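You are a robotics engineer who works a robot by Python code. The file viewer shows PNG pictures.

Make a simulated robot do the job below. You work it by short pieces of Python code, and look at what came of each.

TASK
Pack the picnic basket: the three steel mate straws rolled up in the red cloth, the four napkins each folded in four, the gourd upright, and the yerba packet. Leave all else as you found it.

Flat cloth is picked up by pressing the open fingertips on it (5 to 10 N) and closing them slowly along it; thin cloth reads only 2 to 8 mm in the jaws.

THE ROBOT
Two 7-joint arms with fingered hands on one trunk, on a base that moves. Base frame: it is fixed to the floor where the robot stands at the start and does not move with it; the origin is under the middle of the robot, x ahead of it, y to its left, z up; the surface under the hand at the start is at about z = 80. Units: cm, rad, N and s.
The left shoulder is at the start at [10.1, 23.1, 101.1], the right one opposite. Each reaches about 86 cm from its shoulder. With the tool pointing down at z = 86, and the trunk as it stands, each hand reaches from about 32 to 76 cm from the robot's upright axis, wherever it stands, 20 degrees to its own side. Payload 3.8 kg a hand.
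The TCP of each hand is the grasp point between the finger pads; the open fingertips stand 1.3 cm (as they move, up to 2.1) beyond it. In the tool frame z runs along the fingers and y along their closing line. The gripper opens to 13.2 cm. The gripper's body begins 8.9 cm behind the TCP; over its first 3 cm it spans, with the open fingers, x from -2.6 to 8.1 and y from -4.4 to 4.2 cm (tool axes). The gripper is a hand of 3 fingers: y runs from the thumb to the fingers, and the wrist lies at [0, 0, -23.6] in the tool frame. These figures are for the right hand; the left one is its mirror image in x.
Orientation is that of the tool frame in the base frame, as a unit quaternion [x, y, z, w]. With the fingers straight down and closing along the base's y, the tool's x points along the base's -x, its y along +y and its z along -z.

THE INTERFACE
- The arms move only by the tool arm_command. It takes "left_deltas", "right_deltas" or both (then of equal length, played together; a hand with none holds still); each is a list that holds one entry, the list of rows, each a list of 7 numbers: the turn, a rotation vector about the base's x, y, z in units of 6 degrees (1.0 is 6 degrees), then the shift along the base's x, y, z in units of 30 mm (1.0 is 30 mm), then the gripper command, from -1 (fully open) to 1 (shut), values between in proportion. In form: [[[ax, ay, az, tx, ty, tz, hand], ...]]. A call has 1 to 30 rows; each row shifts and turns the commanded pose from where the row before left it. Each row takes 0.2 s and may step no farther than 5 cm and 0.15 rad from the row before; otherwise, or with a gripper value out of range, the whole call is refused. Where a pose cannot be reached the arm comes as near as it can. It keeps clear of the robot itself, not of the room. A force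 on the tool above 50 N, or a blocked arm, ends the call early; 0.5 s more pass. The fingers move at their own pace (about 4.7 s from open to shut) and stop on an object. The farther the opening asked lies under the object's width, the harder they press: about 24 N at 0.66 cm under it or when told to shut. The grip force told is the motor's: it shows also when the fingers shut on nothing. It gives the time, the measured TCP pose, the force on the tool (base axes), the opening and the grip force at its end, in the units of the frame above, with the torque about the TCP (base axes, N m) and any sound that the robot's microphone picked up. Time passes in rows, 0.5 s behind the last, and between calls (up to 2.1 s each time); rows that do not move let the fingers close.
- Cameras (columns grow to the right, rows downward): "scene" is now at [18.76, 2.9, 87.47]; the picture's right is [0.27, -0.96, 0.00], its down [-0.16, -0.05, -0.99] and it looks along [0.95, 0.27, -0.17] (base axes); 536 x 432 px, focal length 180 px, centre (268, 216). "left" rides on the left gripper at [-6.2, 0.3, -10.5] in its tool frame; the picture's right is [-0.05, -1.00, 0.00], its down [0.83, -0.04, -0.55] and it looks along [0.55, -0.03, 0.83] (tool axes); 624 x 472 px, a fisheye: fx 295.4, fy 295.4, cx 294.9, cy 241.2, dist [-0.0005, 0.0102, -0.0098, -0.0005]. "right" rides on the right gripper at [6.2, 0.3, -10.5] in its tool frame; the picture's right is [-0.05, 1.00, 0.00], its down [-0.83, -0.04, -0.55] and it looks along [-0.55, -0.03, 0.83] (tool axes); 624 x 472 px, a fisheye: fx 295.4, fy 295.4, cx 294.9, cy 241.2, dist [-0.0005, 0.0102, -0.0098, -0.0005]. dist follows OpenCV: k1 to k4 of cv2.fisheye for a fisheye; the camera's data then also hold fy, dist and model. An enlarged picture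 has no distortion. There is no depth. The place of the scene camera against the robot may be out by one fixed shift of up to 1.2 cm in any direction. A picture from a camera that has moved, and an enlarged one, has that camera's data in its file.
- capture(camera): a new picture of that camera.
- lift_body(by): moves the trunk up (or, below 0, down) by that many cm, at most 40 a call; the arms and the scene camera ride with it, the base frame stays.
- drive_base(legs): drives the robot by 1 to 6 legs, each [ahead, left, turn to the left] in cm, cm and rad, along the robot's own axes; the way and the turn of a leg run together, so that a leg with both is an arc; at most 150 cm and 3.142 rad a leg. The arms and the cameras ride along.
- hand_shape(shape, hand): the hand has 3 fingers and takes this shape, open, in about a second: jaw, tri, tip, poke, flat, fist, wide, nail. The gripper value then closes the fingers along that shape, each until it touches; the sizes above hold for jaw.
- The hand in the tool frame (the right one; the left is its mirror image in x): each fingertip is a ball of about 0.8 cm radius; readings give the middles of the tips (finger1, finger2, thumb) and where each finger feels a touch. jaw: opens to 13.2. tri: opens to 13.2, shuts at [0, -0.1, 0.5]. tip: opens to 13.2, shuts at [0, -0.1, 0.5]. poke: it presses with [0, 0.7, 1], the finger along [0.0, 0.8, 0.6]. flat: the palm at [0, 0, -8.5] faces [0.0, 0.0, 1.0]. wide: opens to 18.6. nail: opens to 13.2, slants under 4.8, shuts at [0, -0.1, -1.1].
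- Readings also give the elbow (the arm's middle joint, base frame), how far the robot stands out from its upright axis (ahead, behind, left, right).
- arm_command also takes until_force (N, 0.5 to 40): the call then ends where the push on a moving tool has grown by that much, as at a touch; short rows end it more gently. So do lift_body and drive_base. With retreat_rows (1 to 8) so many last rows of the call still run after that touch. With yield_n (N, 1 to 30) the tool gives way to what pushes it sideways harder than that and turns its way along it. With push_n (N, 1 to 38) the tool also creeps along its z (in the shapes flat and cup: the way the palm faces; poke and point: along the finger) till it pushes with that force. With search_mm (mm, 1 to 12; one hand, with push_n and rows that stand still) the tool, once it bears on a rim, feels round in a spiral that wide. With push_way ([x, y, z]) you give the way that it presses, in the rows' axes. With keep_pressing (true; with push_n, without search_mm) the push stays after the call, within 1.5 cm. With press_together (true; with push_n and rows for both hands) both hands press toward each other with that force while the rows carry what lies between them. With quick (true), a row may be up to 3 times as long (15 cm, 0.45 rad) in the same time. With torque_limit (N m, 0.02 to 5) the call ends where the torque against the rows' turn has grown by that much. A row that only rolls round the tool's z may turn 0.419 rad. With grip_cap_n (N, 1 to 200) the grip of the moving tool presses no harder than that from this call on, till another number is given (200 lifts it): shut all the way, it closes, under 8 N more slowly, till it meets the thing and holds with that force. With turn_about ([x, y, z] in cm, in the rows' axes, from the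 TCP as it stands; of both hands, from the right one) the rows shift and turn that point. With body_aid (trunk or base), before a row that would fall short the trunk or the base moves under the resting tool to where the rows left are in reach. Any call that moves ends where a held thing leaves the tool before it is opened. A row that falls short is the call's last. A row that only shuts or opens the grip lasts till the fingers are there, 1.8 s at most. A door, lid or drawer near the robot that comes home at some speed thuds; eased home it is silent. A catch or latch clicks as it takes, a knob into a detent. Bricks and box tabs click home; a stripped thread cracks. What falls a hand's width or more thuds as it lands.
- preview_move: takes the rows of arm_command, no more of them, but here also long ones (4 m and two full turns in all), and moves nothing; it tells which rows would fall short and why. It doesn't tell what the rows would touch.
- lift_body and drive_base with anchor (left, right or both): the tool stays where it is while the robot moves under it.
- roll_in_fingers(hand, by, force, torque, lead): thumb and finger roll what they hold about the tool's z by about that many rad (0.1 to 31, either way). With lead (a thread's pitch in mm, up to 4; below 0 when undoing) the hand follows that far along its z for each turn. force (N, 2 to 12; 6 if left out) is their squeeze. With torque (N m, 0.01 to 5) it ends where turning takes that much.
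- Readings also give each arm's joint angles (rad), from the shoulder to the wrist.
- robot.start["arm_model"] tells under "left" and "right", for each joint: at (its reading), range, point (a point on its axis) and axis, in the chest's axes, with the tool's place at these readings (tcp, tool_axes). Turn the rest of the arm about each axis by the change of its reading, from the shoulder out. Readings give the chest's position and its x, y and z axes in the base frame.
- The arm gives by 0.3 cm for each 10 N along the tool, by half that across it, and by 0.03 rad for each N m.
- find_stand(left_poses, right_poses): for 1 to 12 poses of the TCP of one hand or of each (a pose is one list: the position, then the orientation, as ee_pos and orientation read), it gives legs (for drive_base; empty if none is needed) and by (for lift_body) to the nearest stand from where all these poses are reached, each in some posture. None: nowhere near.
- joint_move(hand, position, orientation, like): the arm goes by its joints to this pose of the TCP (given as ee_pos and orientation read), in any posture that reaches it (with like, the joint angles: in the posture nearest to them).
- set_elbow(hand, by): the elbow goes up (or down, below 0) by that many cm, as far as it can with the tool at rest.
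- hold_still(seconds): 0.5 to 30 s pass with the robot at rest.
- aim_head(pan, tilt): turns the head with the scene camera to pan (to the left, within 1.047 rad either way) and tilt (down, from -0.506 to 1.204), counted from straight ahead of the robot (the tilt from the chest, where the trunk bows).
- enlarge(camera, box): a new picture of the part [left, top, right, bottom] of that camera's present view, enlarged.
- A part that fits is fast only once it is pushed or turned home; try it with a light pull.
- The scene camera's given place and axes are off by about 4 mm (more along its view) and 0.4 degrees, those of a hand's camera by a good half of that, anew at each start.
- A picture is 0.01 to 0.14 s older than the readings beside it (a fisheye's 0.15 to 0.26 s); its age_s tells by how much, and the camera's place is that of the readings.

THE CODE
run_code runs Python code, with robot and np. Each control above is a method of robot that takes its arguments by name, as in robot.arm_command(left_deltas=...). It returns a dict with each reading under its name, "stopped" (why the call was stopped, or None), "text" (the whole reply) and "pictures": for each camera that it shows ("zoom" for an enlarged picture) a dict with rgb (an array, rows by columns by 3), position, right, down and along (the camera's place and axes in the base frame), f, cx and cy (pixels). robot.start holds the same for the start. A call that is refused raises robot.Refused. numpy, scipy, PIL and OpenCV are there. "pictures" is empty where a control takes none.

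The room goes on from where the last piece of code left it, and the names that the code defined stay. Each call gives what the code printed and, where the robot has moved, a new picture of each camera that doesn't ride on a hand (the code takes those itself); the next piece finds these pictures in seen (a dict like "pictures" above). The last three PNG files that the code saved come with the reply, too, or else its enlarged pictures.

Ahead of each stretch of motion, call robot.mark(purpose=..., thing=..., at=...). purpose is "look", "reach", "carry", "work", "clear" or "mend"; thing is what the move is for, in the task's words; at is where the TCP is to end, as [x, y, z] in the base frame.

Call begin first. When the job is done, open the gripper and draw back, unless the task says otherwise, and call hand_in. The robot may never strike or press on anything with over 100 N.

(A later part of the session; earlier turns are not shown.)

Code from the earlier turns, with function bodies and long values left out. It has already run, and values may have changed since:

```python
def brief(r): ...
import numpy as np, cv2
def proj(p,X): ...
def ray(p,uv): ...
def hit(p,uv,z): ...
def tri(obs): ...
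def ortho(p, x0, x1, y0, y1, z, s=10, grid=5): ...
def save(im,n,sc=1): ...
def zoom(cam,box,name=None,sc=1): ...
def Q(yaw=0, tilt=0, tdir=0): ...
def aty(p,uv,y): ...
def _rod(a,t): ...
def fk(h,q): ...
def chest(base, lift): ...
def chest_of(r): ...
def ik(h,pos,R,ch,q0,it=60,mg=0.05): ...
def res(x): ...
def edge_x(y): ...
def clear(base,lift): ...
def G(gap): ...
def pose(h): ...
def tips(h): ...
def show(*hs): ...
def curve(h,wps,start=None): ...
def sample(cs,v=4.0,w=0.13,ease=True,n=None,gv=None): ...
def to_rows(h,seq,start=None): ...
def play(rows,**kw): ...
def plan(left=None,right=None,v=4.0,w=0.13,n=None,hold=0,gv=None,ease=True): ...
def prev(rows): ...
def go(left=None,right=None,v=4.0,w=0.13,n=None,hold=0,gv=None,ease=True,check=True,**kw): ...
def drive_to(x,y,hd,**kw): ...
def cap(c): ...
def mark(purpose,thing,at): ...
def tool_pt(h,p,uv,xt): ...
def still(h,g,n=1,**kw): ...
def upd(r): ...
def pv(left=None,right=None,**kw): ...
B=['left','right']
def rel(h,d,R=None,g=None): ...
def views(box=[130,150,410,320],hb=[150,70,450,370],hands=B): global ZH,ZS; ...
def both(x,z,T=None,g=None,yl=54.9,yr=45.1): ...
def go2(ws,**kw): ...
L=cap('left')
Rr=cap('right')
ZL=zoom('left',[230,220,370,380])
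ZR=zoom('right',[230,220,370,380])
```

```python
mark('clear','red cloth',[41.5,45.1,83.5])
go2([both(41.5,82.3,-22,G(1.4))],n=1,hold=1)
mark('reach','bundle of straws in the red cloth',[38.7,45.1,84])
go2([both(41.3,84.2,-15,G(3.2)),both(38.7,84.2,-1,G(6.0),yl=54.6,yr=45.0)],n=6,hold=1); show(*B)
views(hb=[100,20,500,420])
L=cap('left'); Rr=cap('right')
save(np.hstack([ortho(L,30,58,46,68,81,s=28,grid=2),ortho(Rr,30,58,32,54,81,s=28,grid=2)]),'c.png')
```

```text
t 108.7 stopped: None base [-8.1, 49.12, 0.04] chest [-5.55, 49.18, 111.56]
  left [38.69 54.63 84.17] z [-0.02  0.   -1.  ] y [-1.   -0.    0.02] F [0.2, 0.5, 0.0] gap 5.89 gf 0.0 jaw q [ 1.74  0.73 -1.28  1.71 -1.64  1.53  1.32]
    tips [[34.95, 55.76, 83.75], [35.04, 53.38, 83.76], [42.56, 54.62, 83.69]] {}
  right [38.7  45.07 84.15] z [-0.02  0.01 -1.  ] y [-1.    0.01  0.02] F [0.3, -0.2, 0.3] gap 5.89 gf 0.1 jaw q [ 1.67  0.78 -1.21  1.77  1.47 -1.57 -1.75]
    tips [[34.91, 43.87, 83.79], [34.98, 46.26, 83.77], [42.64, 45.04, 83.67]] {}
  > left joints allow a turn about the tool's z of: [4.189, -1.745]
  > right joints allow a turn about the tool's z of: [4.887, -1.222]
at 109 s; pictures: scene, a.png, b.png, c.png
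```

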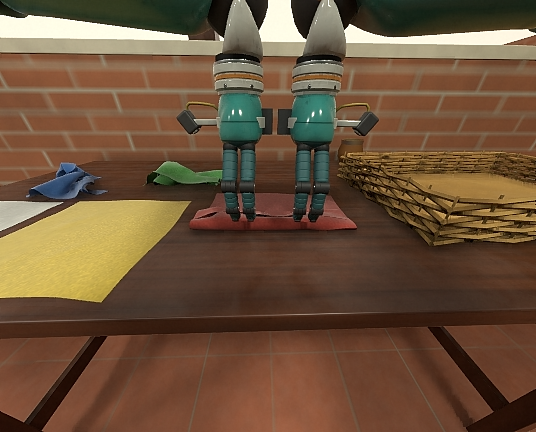

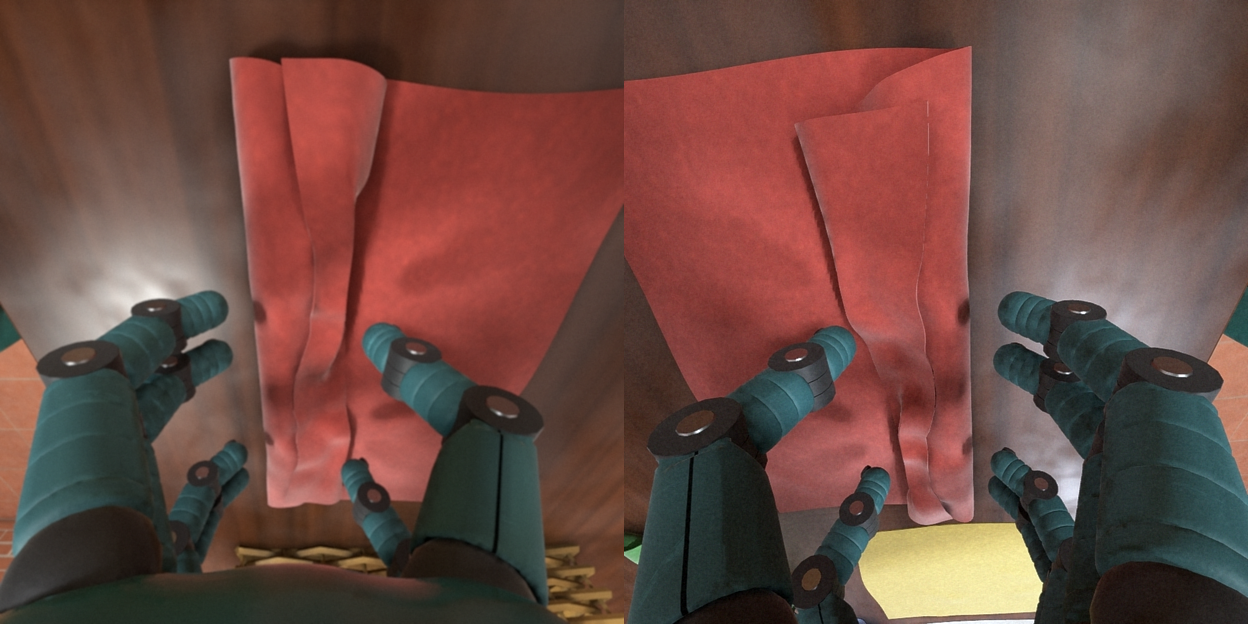

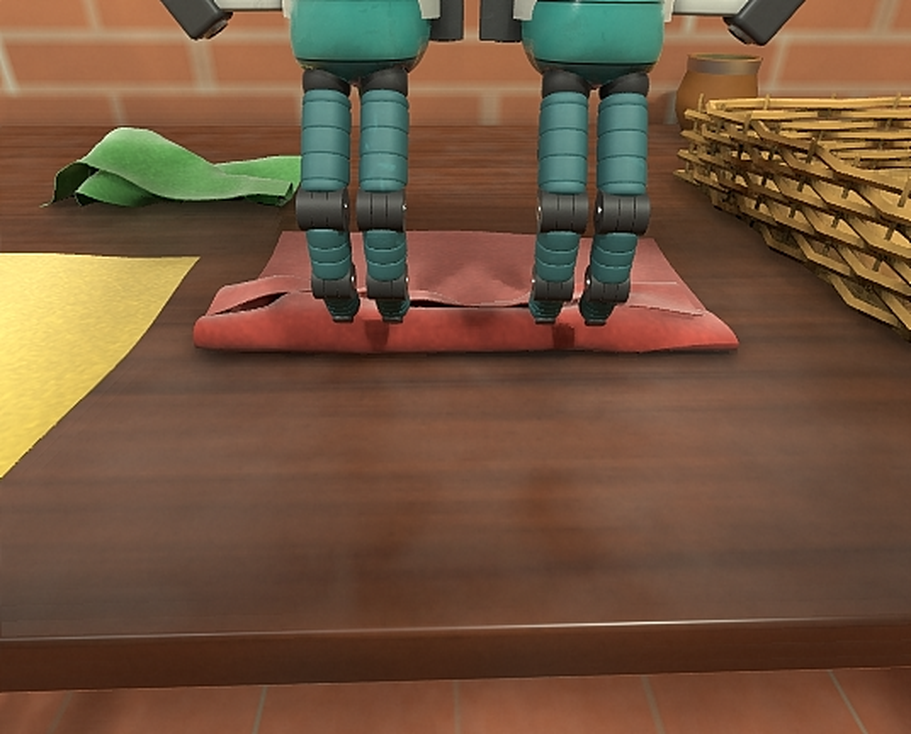

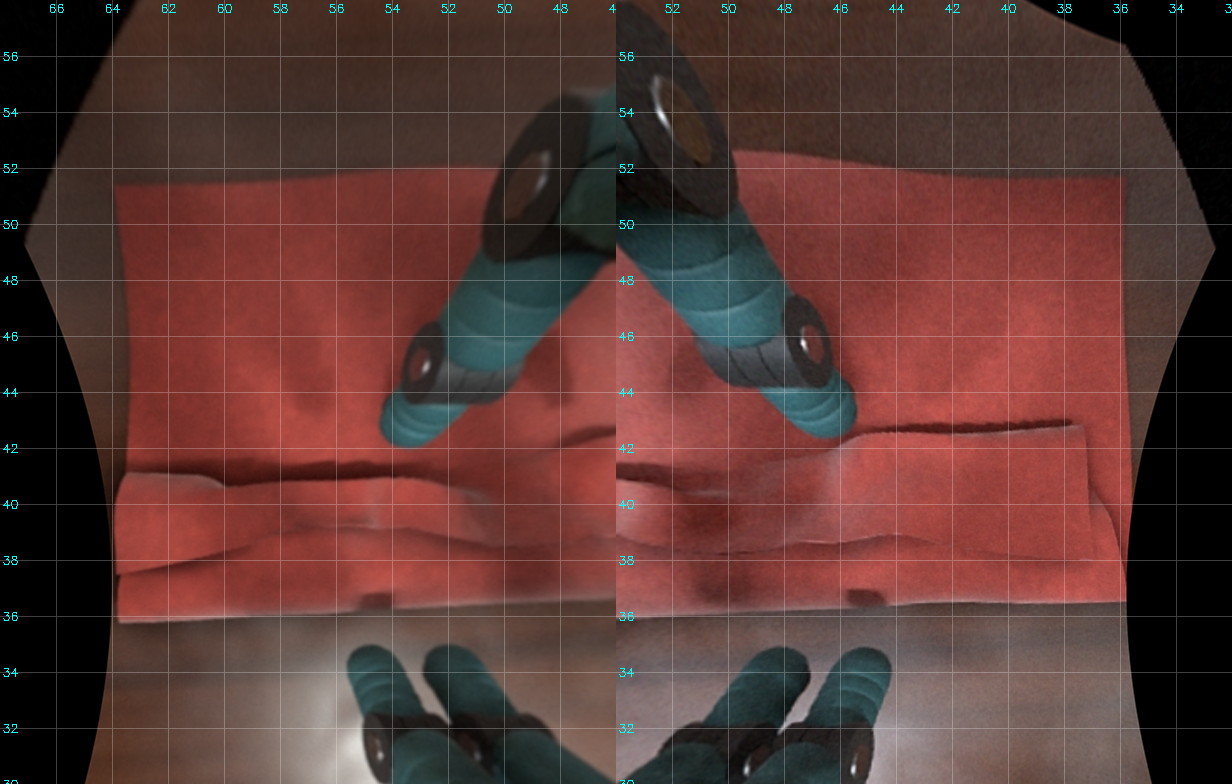

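```python
mark('reach','bundle of straws in the red cloth',[38.8,45.0,81.3])
go2([both(38.7,81.6,-1,None,yl=54.6,yr=45.0)],n=3)
mark('work','bundle of straws in the red cloth',[38.8,45.0,81.3])
rows={h:[[0,0,0,0,0,0,G(6.0)]]*2+[[0,0,0,0,0,0,G(g)] for g in np.linspace(5.3,0,8)] for h in B}
play(rows,push_n=3,grip_cap_n=10); show(*B)
views(hb=[130,50,470,390])
```

```text
t 114.6 stopped: None base [-8.1, 49.13, 0.04] chest [-5.6, 49.19, 111.57]
  left [38.72 54.47 81.08] z [-0.01  0.   -1.  ] y [-1.    0.01  0.01] F [0.3, 0.1, 3.1] gap 2.85 gf 4.9 jaw q [ 1.7   0.7  -1.31  1.7  -1.7   1.49  1.31]
    tips [[36.59, 55.7, 80.67], [36.67, 53.26, 80.58], [40.84, 54.5, 80.71]] {'left_touch': [None, None, [0.03, -1.59, 0.76]]}
  right [38.64 45.02 81.49] z [-0.01 -0.01 -1.  ] y [-1.   -0.    0.01] F [0.2, 0.7, 6.2] gap 1.89 gf 5.3 jaw q [ 1.64  0.76 -1.24  1.76  1.41 -1.54 -1.76]
    tips [[36.97, 43.78, 81.04], [36.92, 46.11, 80.99], [40.16, 44.97, 81.15]] {}
  > left joints allow a turn about the tool's z of: [4.189, -1.745]
  > right joints allow a turn about the tool's z of: [4.887, -1.222]
at 115 s; pictures: scene, a.png, b.png
```

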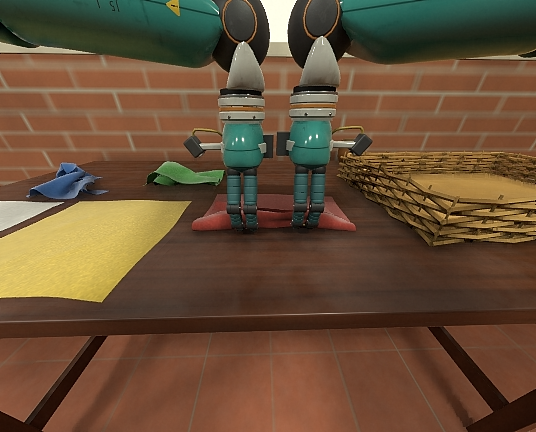

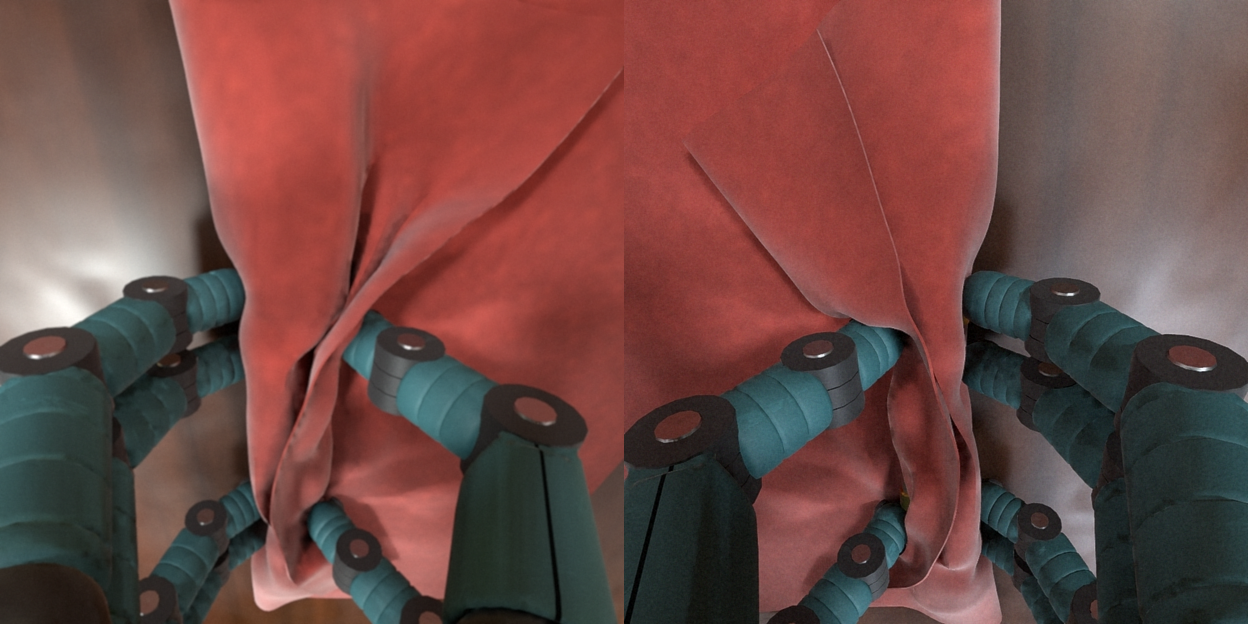

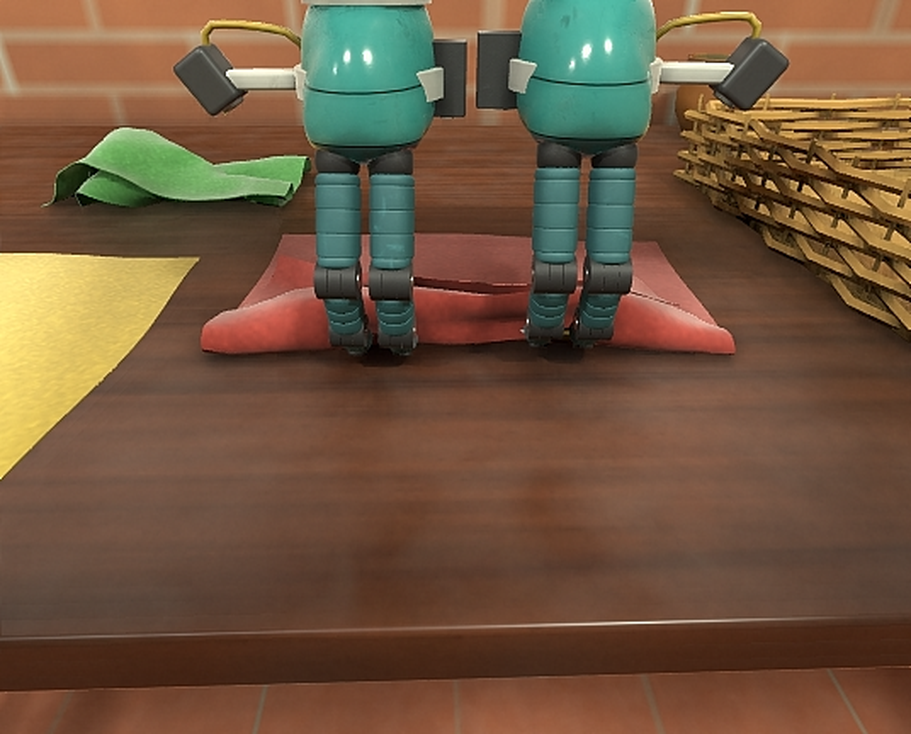

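```python
mark('work','rolling the straws in the red cloth',[36,45,84.6])
still(B,1.0,2); show(*B)
def bz(x,z,T): 
    return ((x,54.5,z-0.4),Q(90,T),None),((x,45.0,z),Q(90,T),None)
go2([bz(38.3,83.2,-10),bz(36.5,84.8,-35)],v=1.0,w=0.1); show(*B)
views(hb=[100,20,500,420])
```

```text
t 115.5 stopped: None base [-8.1, 49.12, 0.04] chest [-5.62, 49.19, 111.57]
  left [38.71 54.47 81.08] z [-0.01  0.   -1.  ] y [-1.    0.01  0.01] F [0.6, 0.2, 3.1] gap 2.85 gf 4.7 jaw q [ 1.7   0.7  -1.31  1.7  -1.7   1.49  1.31]
    tips [[36.58, 55.7, 80.67], [36.66, 53.26, 80.58], [40.83, 54.5, 80.71]] {'left_touch': [None, None, [-0.01, -1.49, 0.66]]}
  right [38.7  45.04 81.68] z [-0.01 -0.   -1.  ] y [-1.   -0.    0.01] F [-0.1, 0.4, 8.9] gap 1.49 gf 10.1 jaw q [ 1.64  0.76 -1.24  1.76  1.41 -1.54 -1.76]
    tips [[37.36, 43.88, 81.28], [37.26, 46.23, 81.27], [39.85, 45.01, 81.5]] {}
  > left joints allow a turn about the tool's z of: [4.189, -1.745]
  > right joints allow a turn about the tool's z of: [4.887, -1.222]
t 117.7 stopped: None base [-8.1, 49.12, 0.04] chest [-5.51, 49.17, 111.51]
  left [36.52 54.5  84.36] z [-0.58 -0.   -0.82] y [-0.82 -0.    0.58] F [1.4, 1.8, -0.1] gap 1.08 gf 8.2 jaw q [ 1.75  0.52 -1.31  1.11 -1.17  1.82  0.96]
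    tips [[35.67, 55.73, 84.57], [35.59, 53.29, 84.7], [37.09, 54.52, 83.75]] {}
  right [36.48 44.94 84.46] z [-0.58 -0.   -0.81] y [-0.81 -0.    0.58] F [-0.7, 0.1, -0.8] gap 0.65 gf 10.1 jaw q [ 1.68  0.6  -1.22  1.2   1.93 -1.84 -2.1 ]
    tips [[35.69, 43.67, 84.64], [35.67, 46.14, 84.64], [36.91, 44.96, 83.93]] {}
  > left joints allow a turn about the tool's z of: [4.014, -2.094]
  > right joints allow a turn about the tool's z of: [5.585, -0.873]
at 118 s; pictures: scene, a.png, b.png
```

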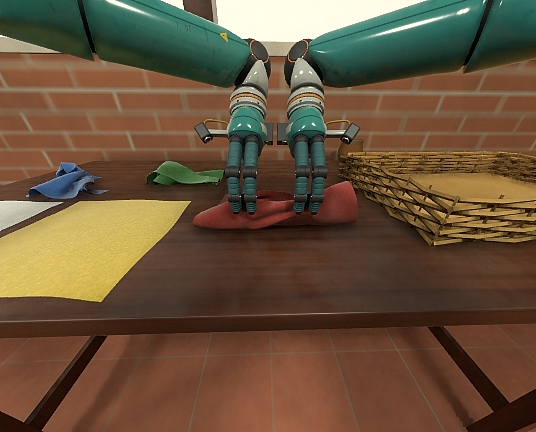

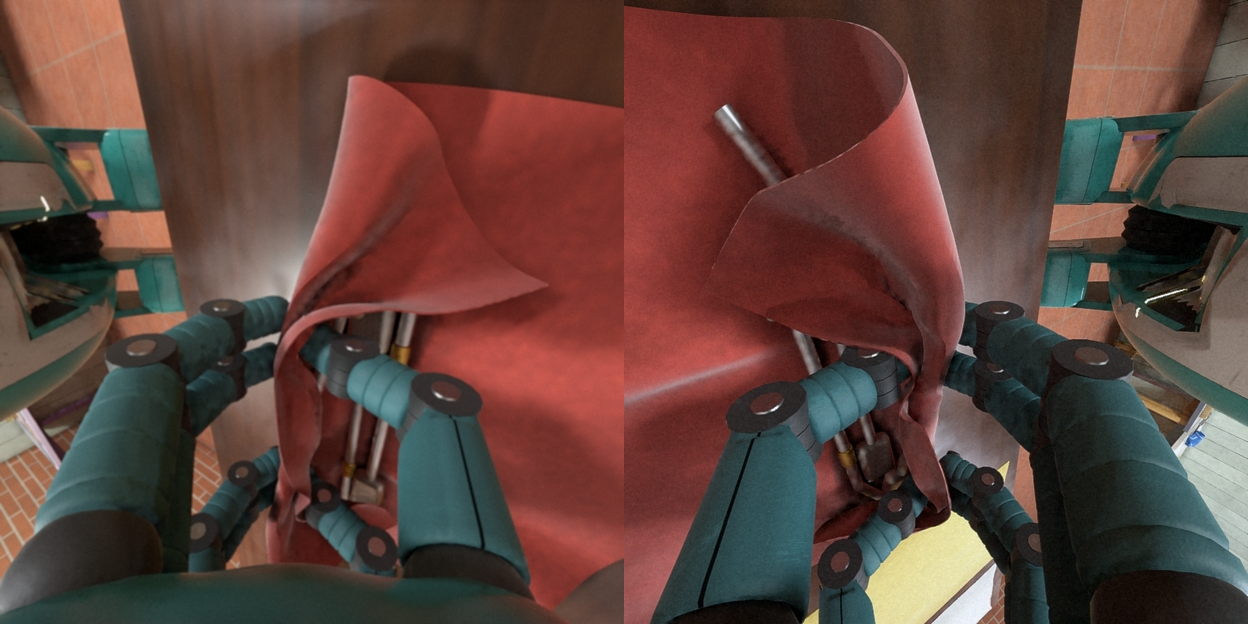

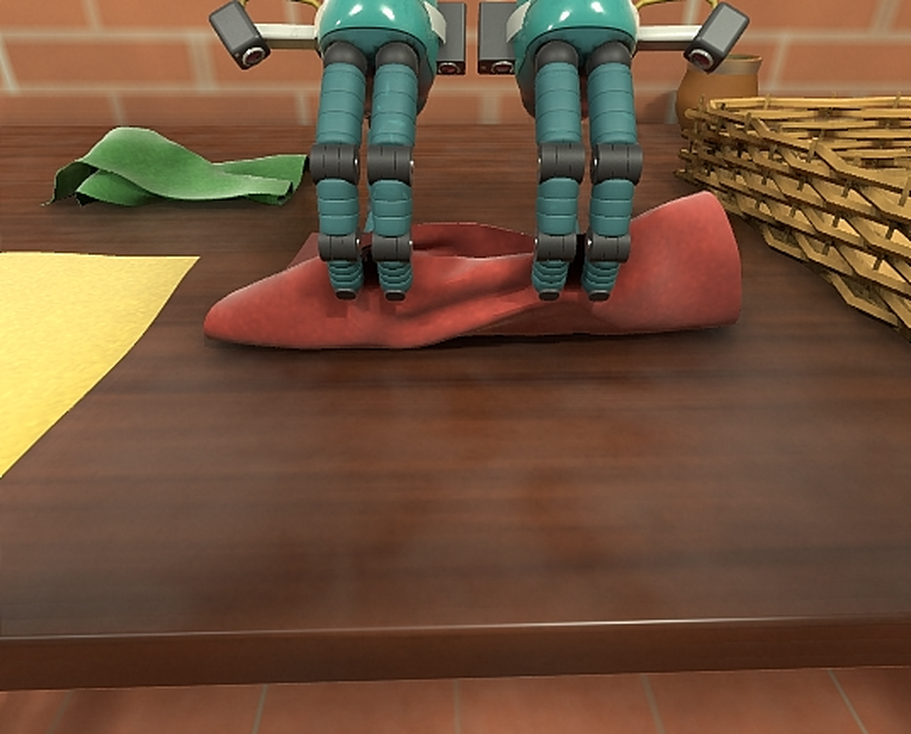

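```python
ZL=zoom('left',[250,200,420,400]); ZR=zoom('right',[130,150,350,400])
save(np.hstack([ZL['rgb'],ZR['rgb']]),'a.png',1.2)
L=cap('left'); Rr=cap('right')
save(np.hstack([L['rgb'],Rr['rgb']]),'c.png',1.2)
save(np.hstack([ortho(L,28,58,38,68,80.4,s=22,grid=2),ortho(Rr,28,58,32,62,80.4,s=22,grid=2)]),'b.png')
```

```text
at 118 s; pictures: a.png, c.png, b.png
```

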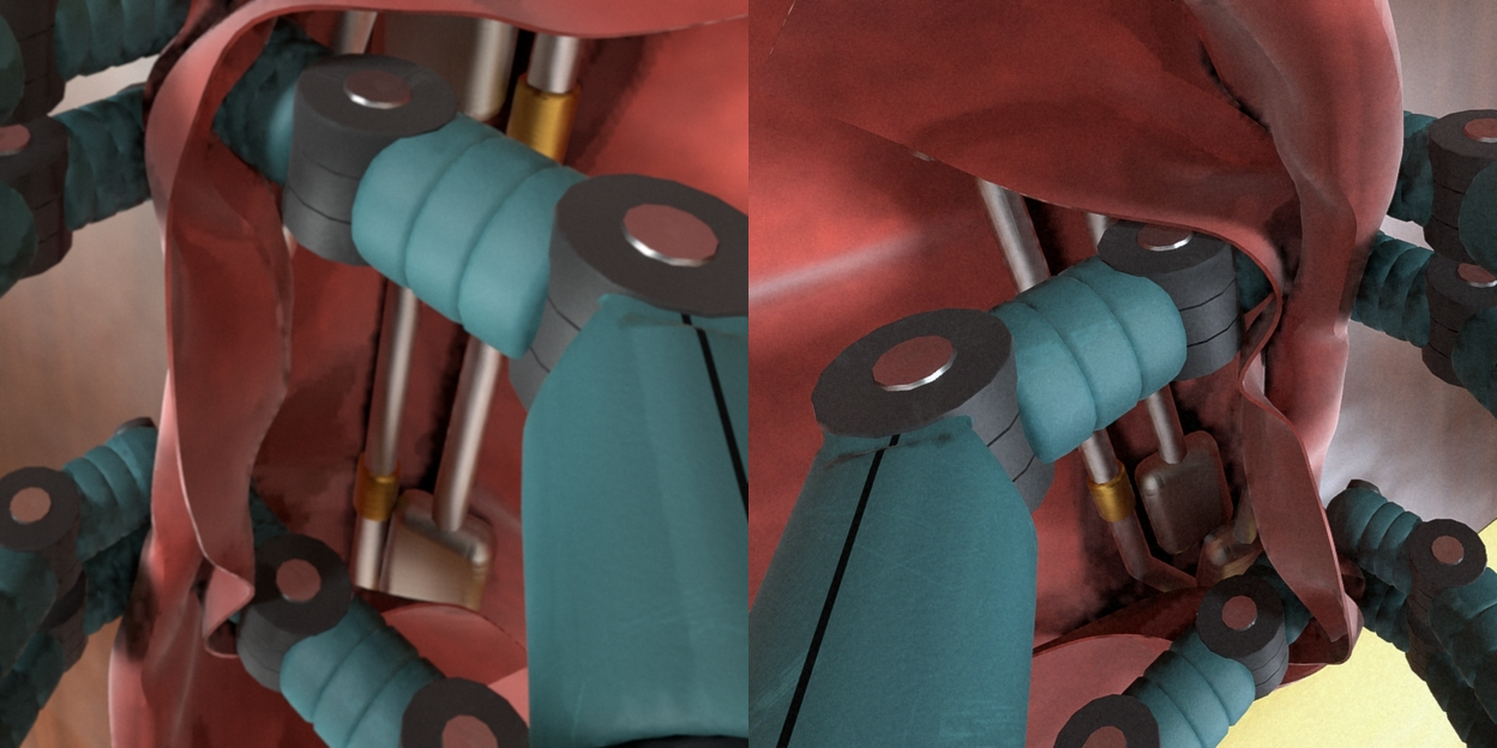

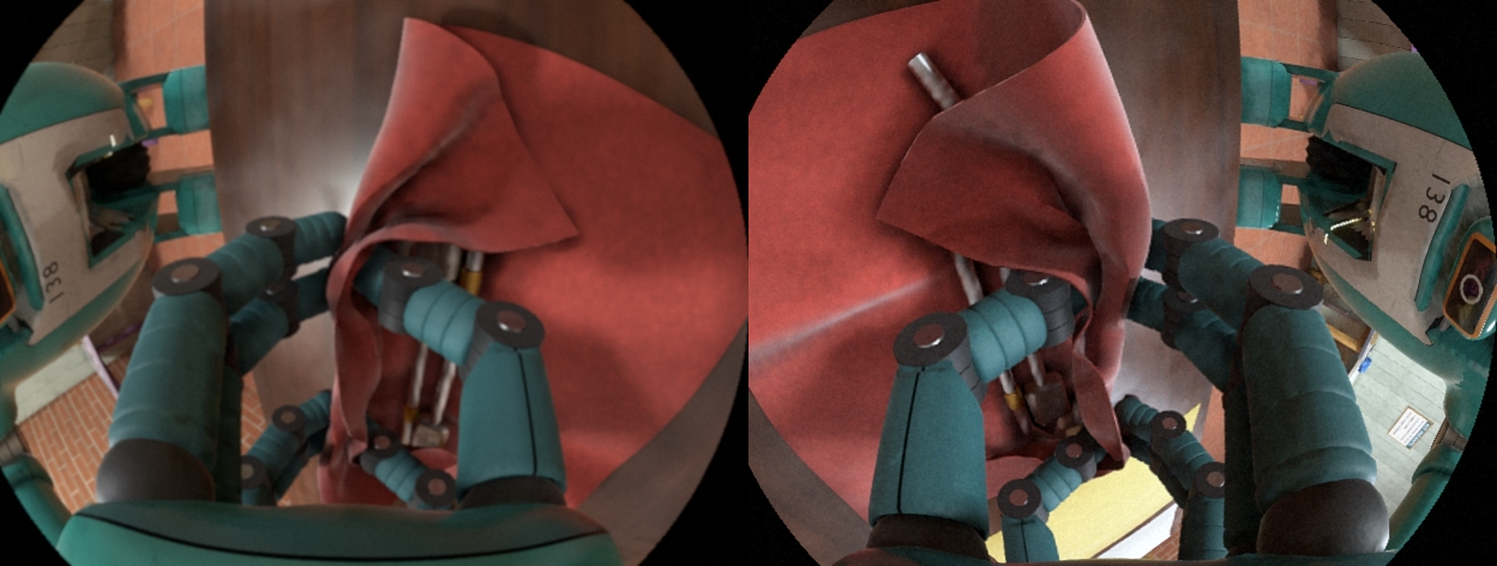

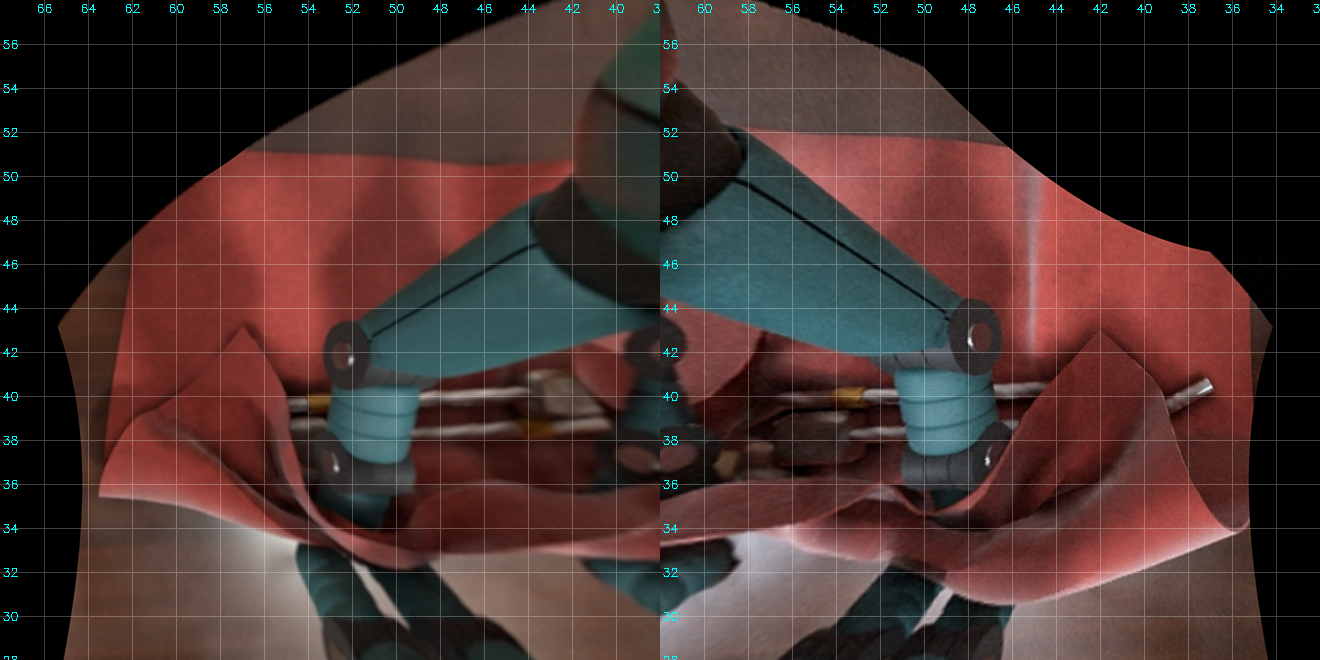

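```python
mark('mend','steel mate straw caught in the fold',[37,45,83.8])
go(left=[((37.0,54.5,84.0),Q(90,-15),None)],right=[((37.0,45.0,83.8),Q(90,-15),None)],v=1.0,w=0.1)
still('right',G(2.2),2); show(*B)
views(hb=[100,20,500,420])
```

```text
t 121.0 stopped: None base [-8.1, 49.13, 0.04] chest [-5.57, 49.14, 111.63]
  left [36.94 54.54 83.98] z [-0.26  0.   -0.97] y [-0.97  0.    0.26] F [0.3, 1.2, -0.2] gap 0.09 gf 9.5 jaw q [ 1.77  0.68 -1.33  1.53 -1.4   1.58  1.18]
    tips [[36.17, 55.72, 83.74], [36.24, 53.25, 83.79], [37.51, 54.52, 83.6]] {}
  right [36.94 45.03 83.78] z [-0.26  0.   -0.97] y [-0.97 -0.    0.26] F [-0.1, -0.1, -0.1] gap 2.11 gf 0.0 jaw q [ 1.7   0.74 -1.25  1.59  1.7  -1.61 -1.89]
    tips [[35.12, 43.76, 83.72], [34.99, 46.32, 83.91], [38.73, 45.04, 82.9]] {}
  > right joints allow a turn about the tool's z of: [4.887, -1.047]
at 121 s; pictures: scene, a.png, b.png
```

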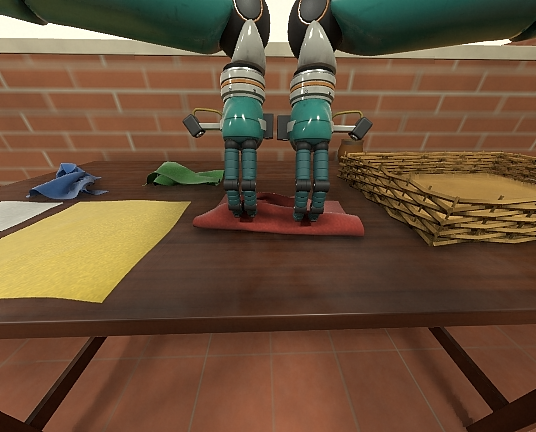

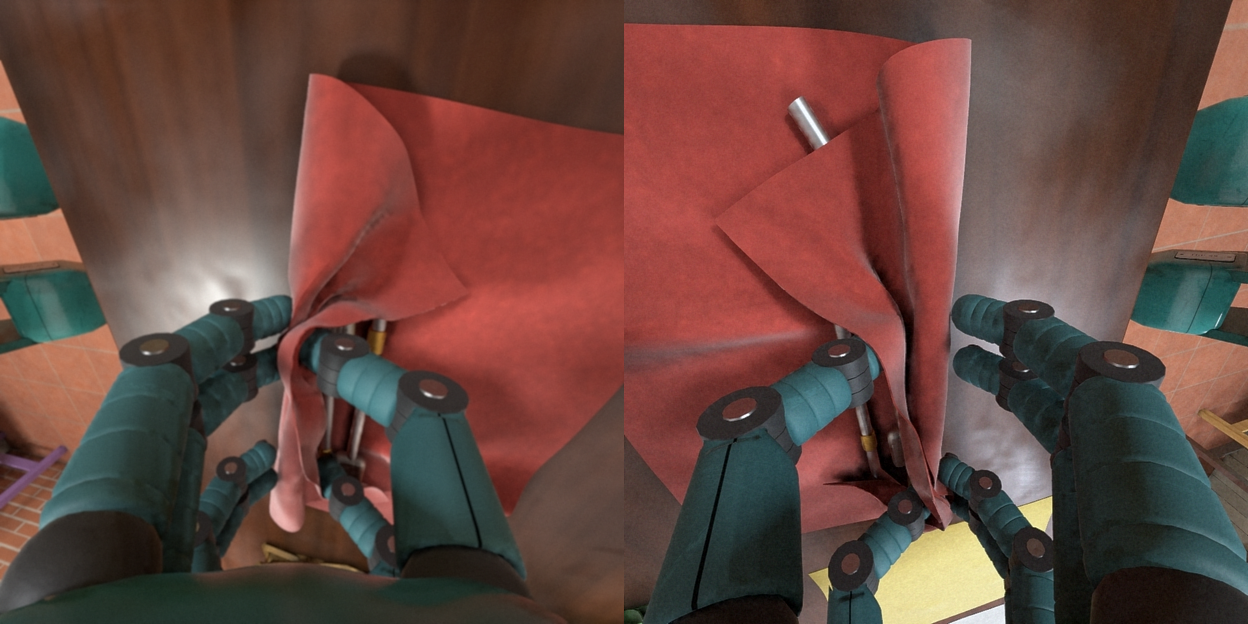

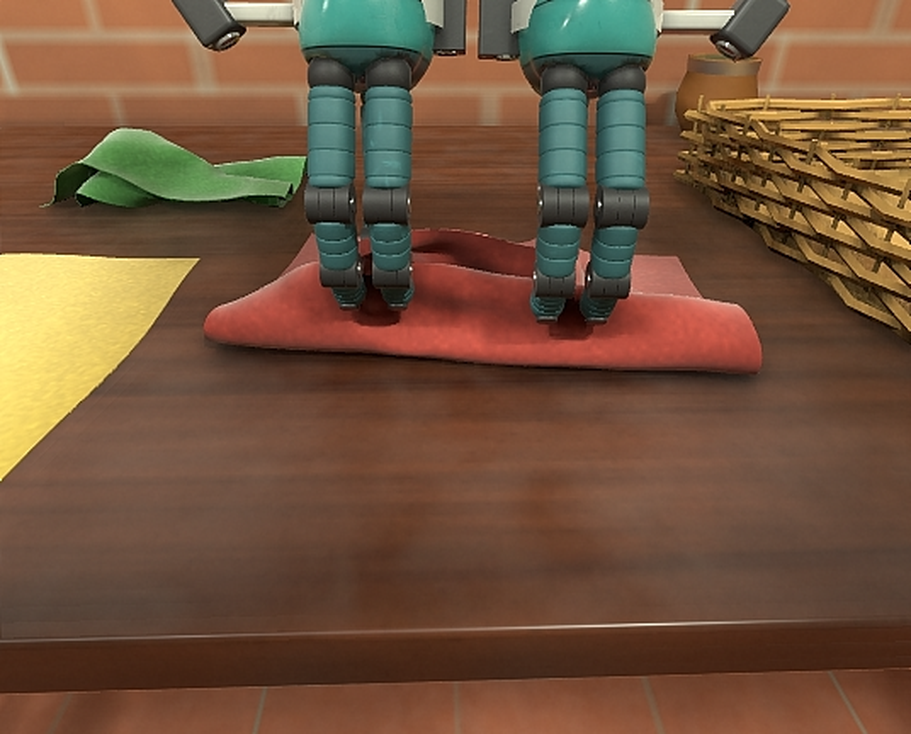

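```python
ZL=zoom('left',[240,270,360,400]); ZR=zoom('right',[250,170,390,330])
save(np.hstack([ZL['rgb'],ZR['rgb']]),'a.png',1.2)
Z=zoom('scene',[220,185,370,250],'b.png',2)
```

```text
at 121 s; pictures: a.png, b.png
```

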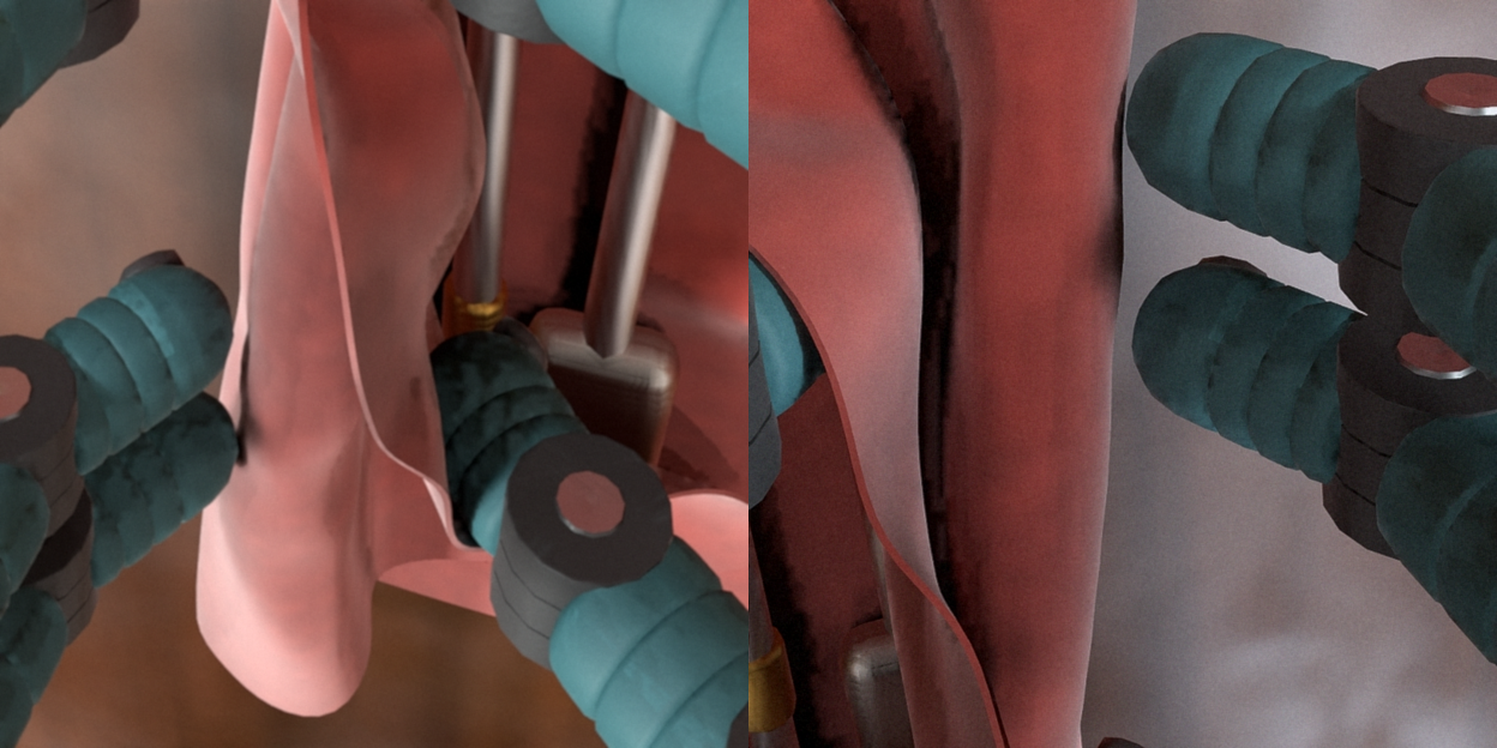

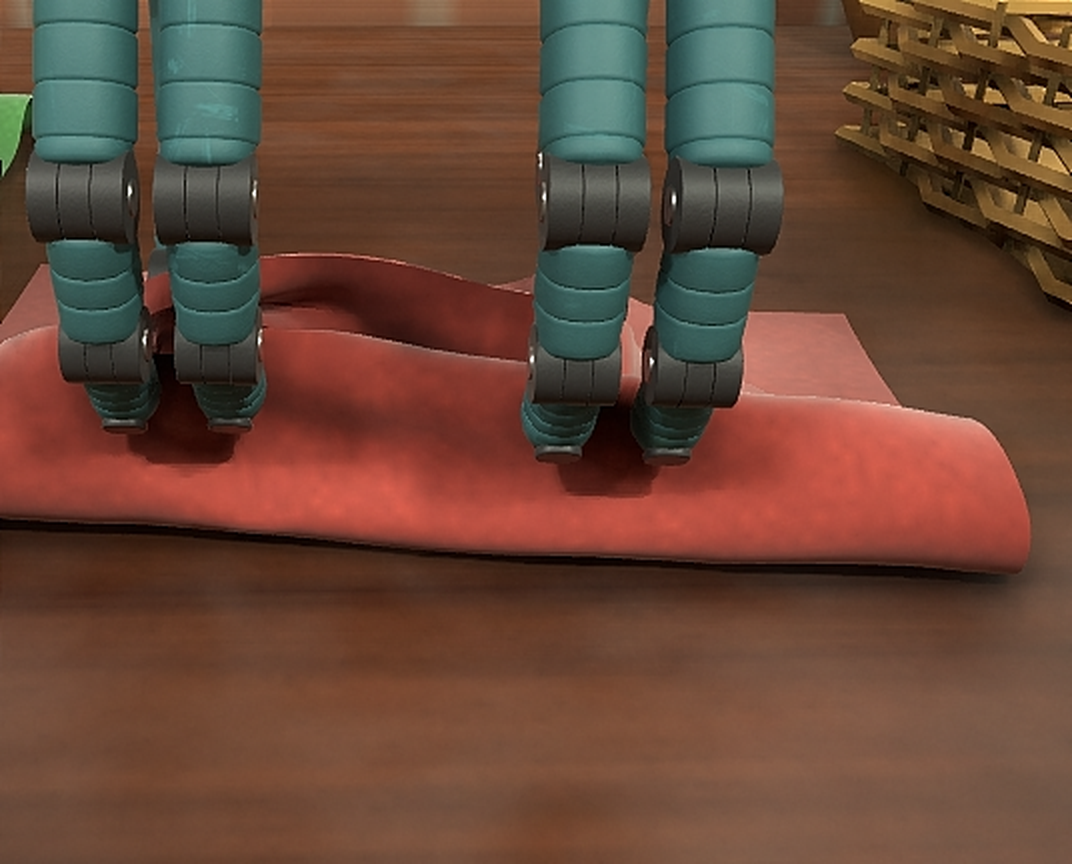

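```python
mark('mend','near edge of the red cloth',[37.7,45,83.6])
go(right=[((37.7,45.0,83.55),None,1.0)],n=4,hold=2,ease=False,grip_cap_n=12); show(*B)
views(hb=[150,90,450,390])
```

```text
t 122.7 stopped: None base [-8.1, 49.13, 0.04] chest [-5.57, 49.14, 111.63]
  left [36.94 54.54 83.98] z [-0.26  0.   -0.97] y [-0.97  0.    0.26] F [0.4, 0.9, -0.1] gap 0.09 gf 9.9 jaw q [ 1.77  0.68 -1.33  1.53 -1.4   1.58  1.18]
    tips [[36.17, 55.72, 83.74], [36.24, 53.25, 83.79], [37.51, 54.52, 83.6]] {}
  right [37.7  44.96 83.54] z [-0.26  0.   -0.97] y [-0.97 -0.    0.26] F [-0.5, 0.3, -0.3] gap 0.9 gf 12.4 jaw q [ 1.7   0.73 -1.25  1.56  1.7  -1.61 -1.92]
    tips [[36.77, 43.85, 83.55], [36.78, 46.22, 83.53], [38.22, 44.96, 83.32]] {}
  > right joints allow a turn about the tool's z of: [5.411, -1.047]
at 123 s; pictures: scene, a.png, b.png
```

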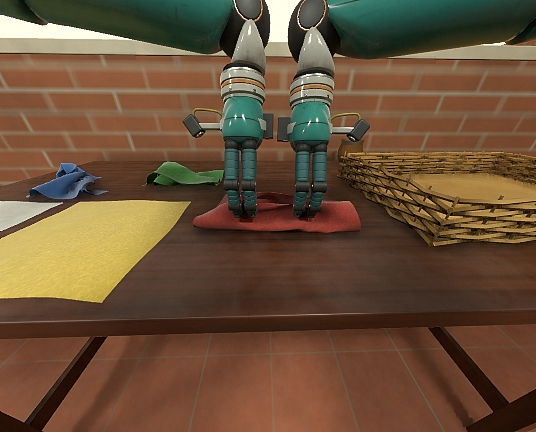

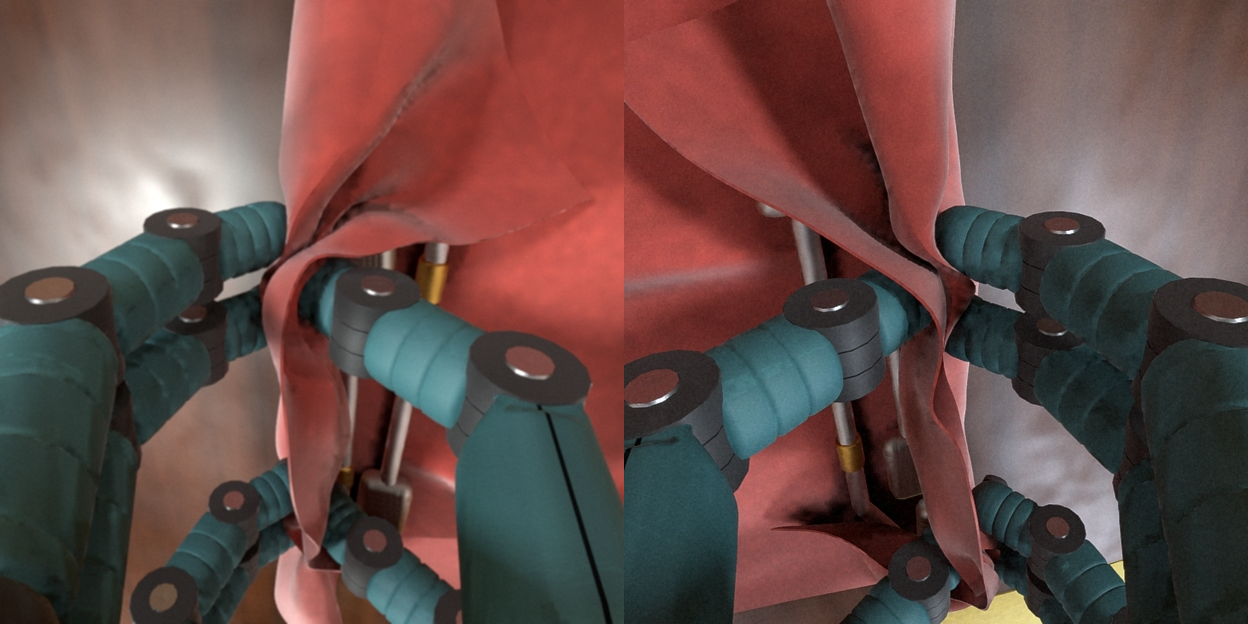

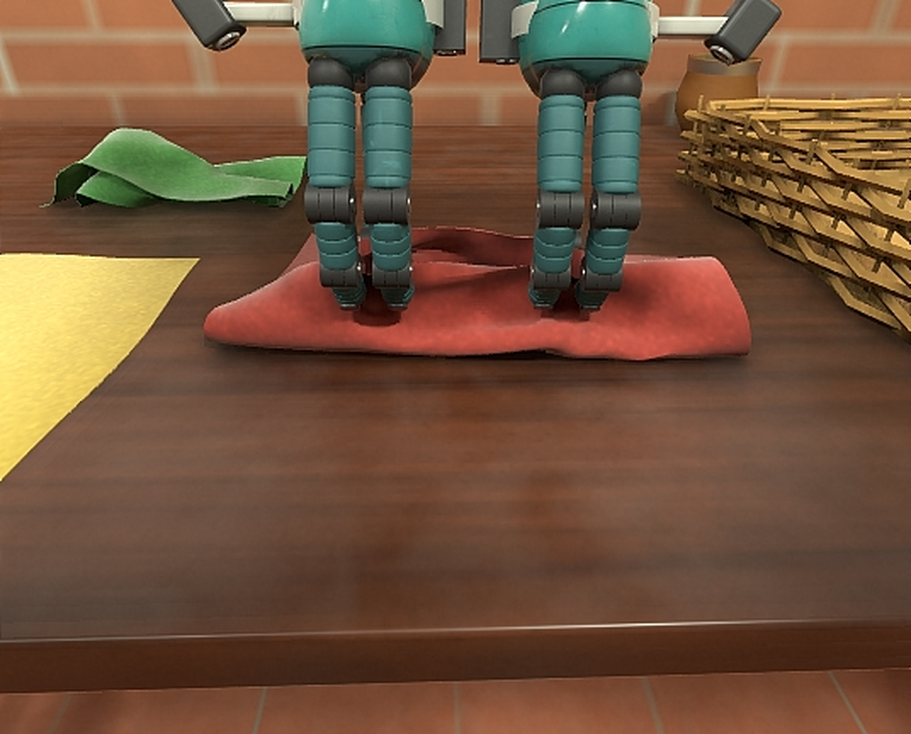

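```python
mark('work','red cloth',[40.5,45,89])
go(left=[((38,54.5,85.6),Q(90,-10),None),((40.3,54.5,88.6),Q(90,-5),None)],right=[((38.2,45,85.8),Q(90,-10),None),((40.3,45,88.8),Q(90,-5),None)],v=0.9); show(*B)
views(hb=[100,20,500,420])
L=cap('left'); Rr=cap('right')
save(np.hstack([ortho(L,30,58,38,68,80.4,s=22,grid=2),ortho(Rr,30,58,32,62,80.4,s=22,grid=2)]),'c.png')
```

```text
t 124.8 stopped: None base [-8.1, 49.13, 0.04] chest [-5.57, 49.15, 111.63]
  left [40.39 54.58 88.57] z [-0.08  0.   -1.  ] y [-1.    0.    0.08] F [-0.2, 0.4, 0.4] gap 0.09 gf 10.3 jaw q [ 1.86  0.72 -1.3   1.58 -1.48  1.57  1.22]
    tips [[39.68, 55.76, 88.2], [39.74, 53.29, 88.26], [41.02, 54.56, 88.3]] {}
  right [40.39 45.   88.81] z [-0.08  0.   -1.  ] y [-1.    0.    0.08] F [-0.1, 0.2, -0.2] gap 0.25 gf 11.8 jaw q [ 1.8   0.79 -1.23  1.64  1.64 -1.61 -1.85]
    tips [[39.56, 43.85, 88.34], [39.59, 46.23, 88.46], [40.88, 44.99, 88.57]] {}
  > left joints allow a turn about the tool's z of: [4.189, -1.745]
  > right joints allow a turn about the tool's z of: [4.887, -1.047]
at 126 s; pictures: scene, a.png, b.png, c.png
```

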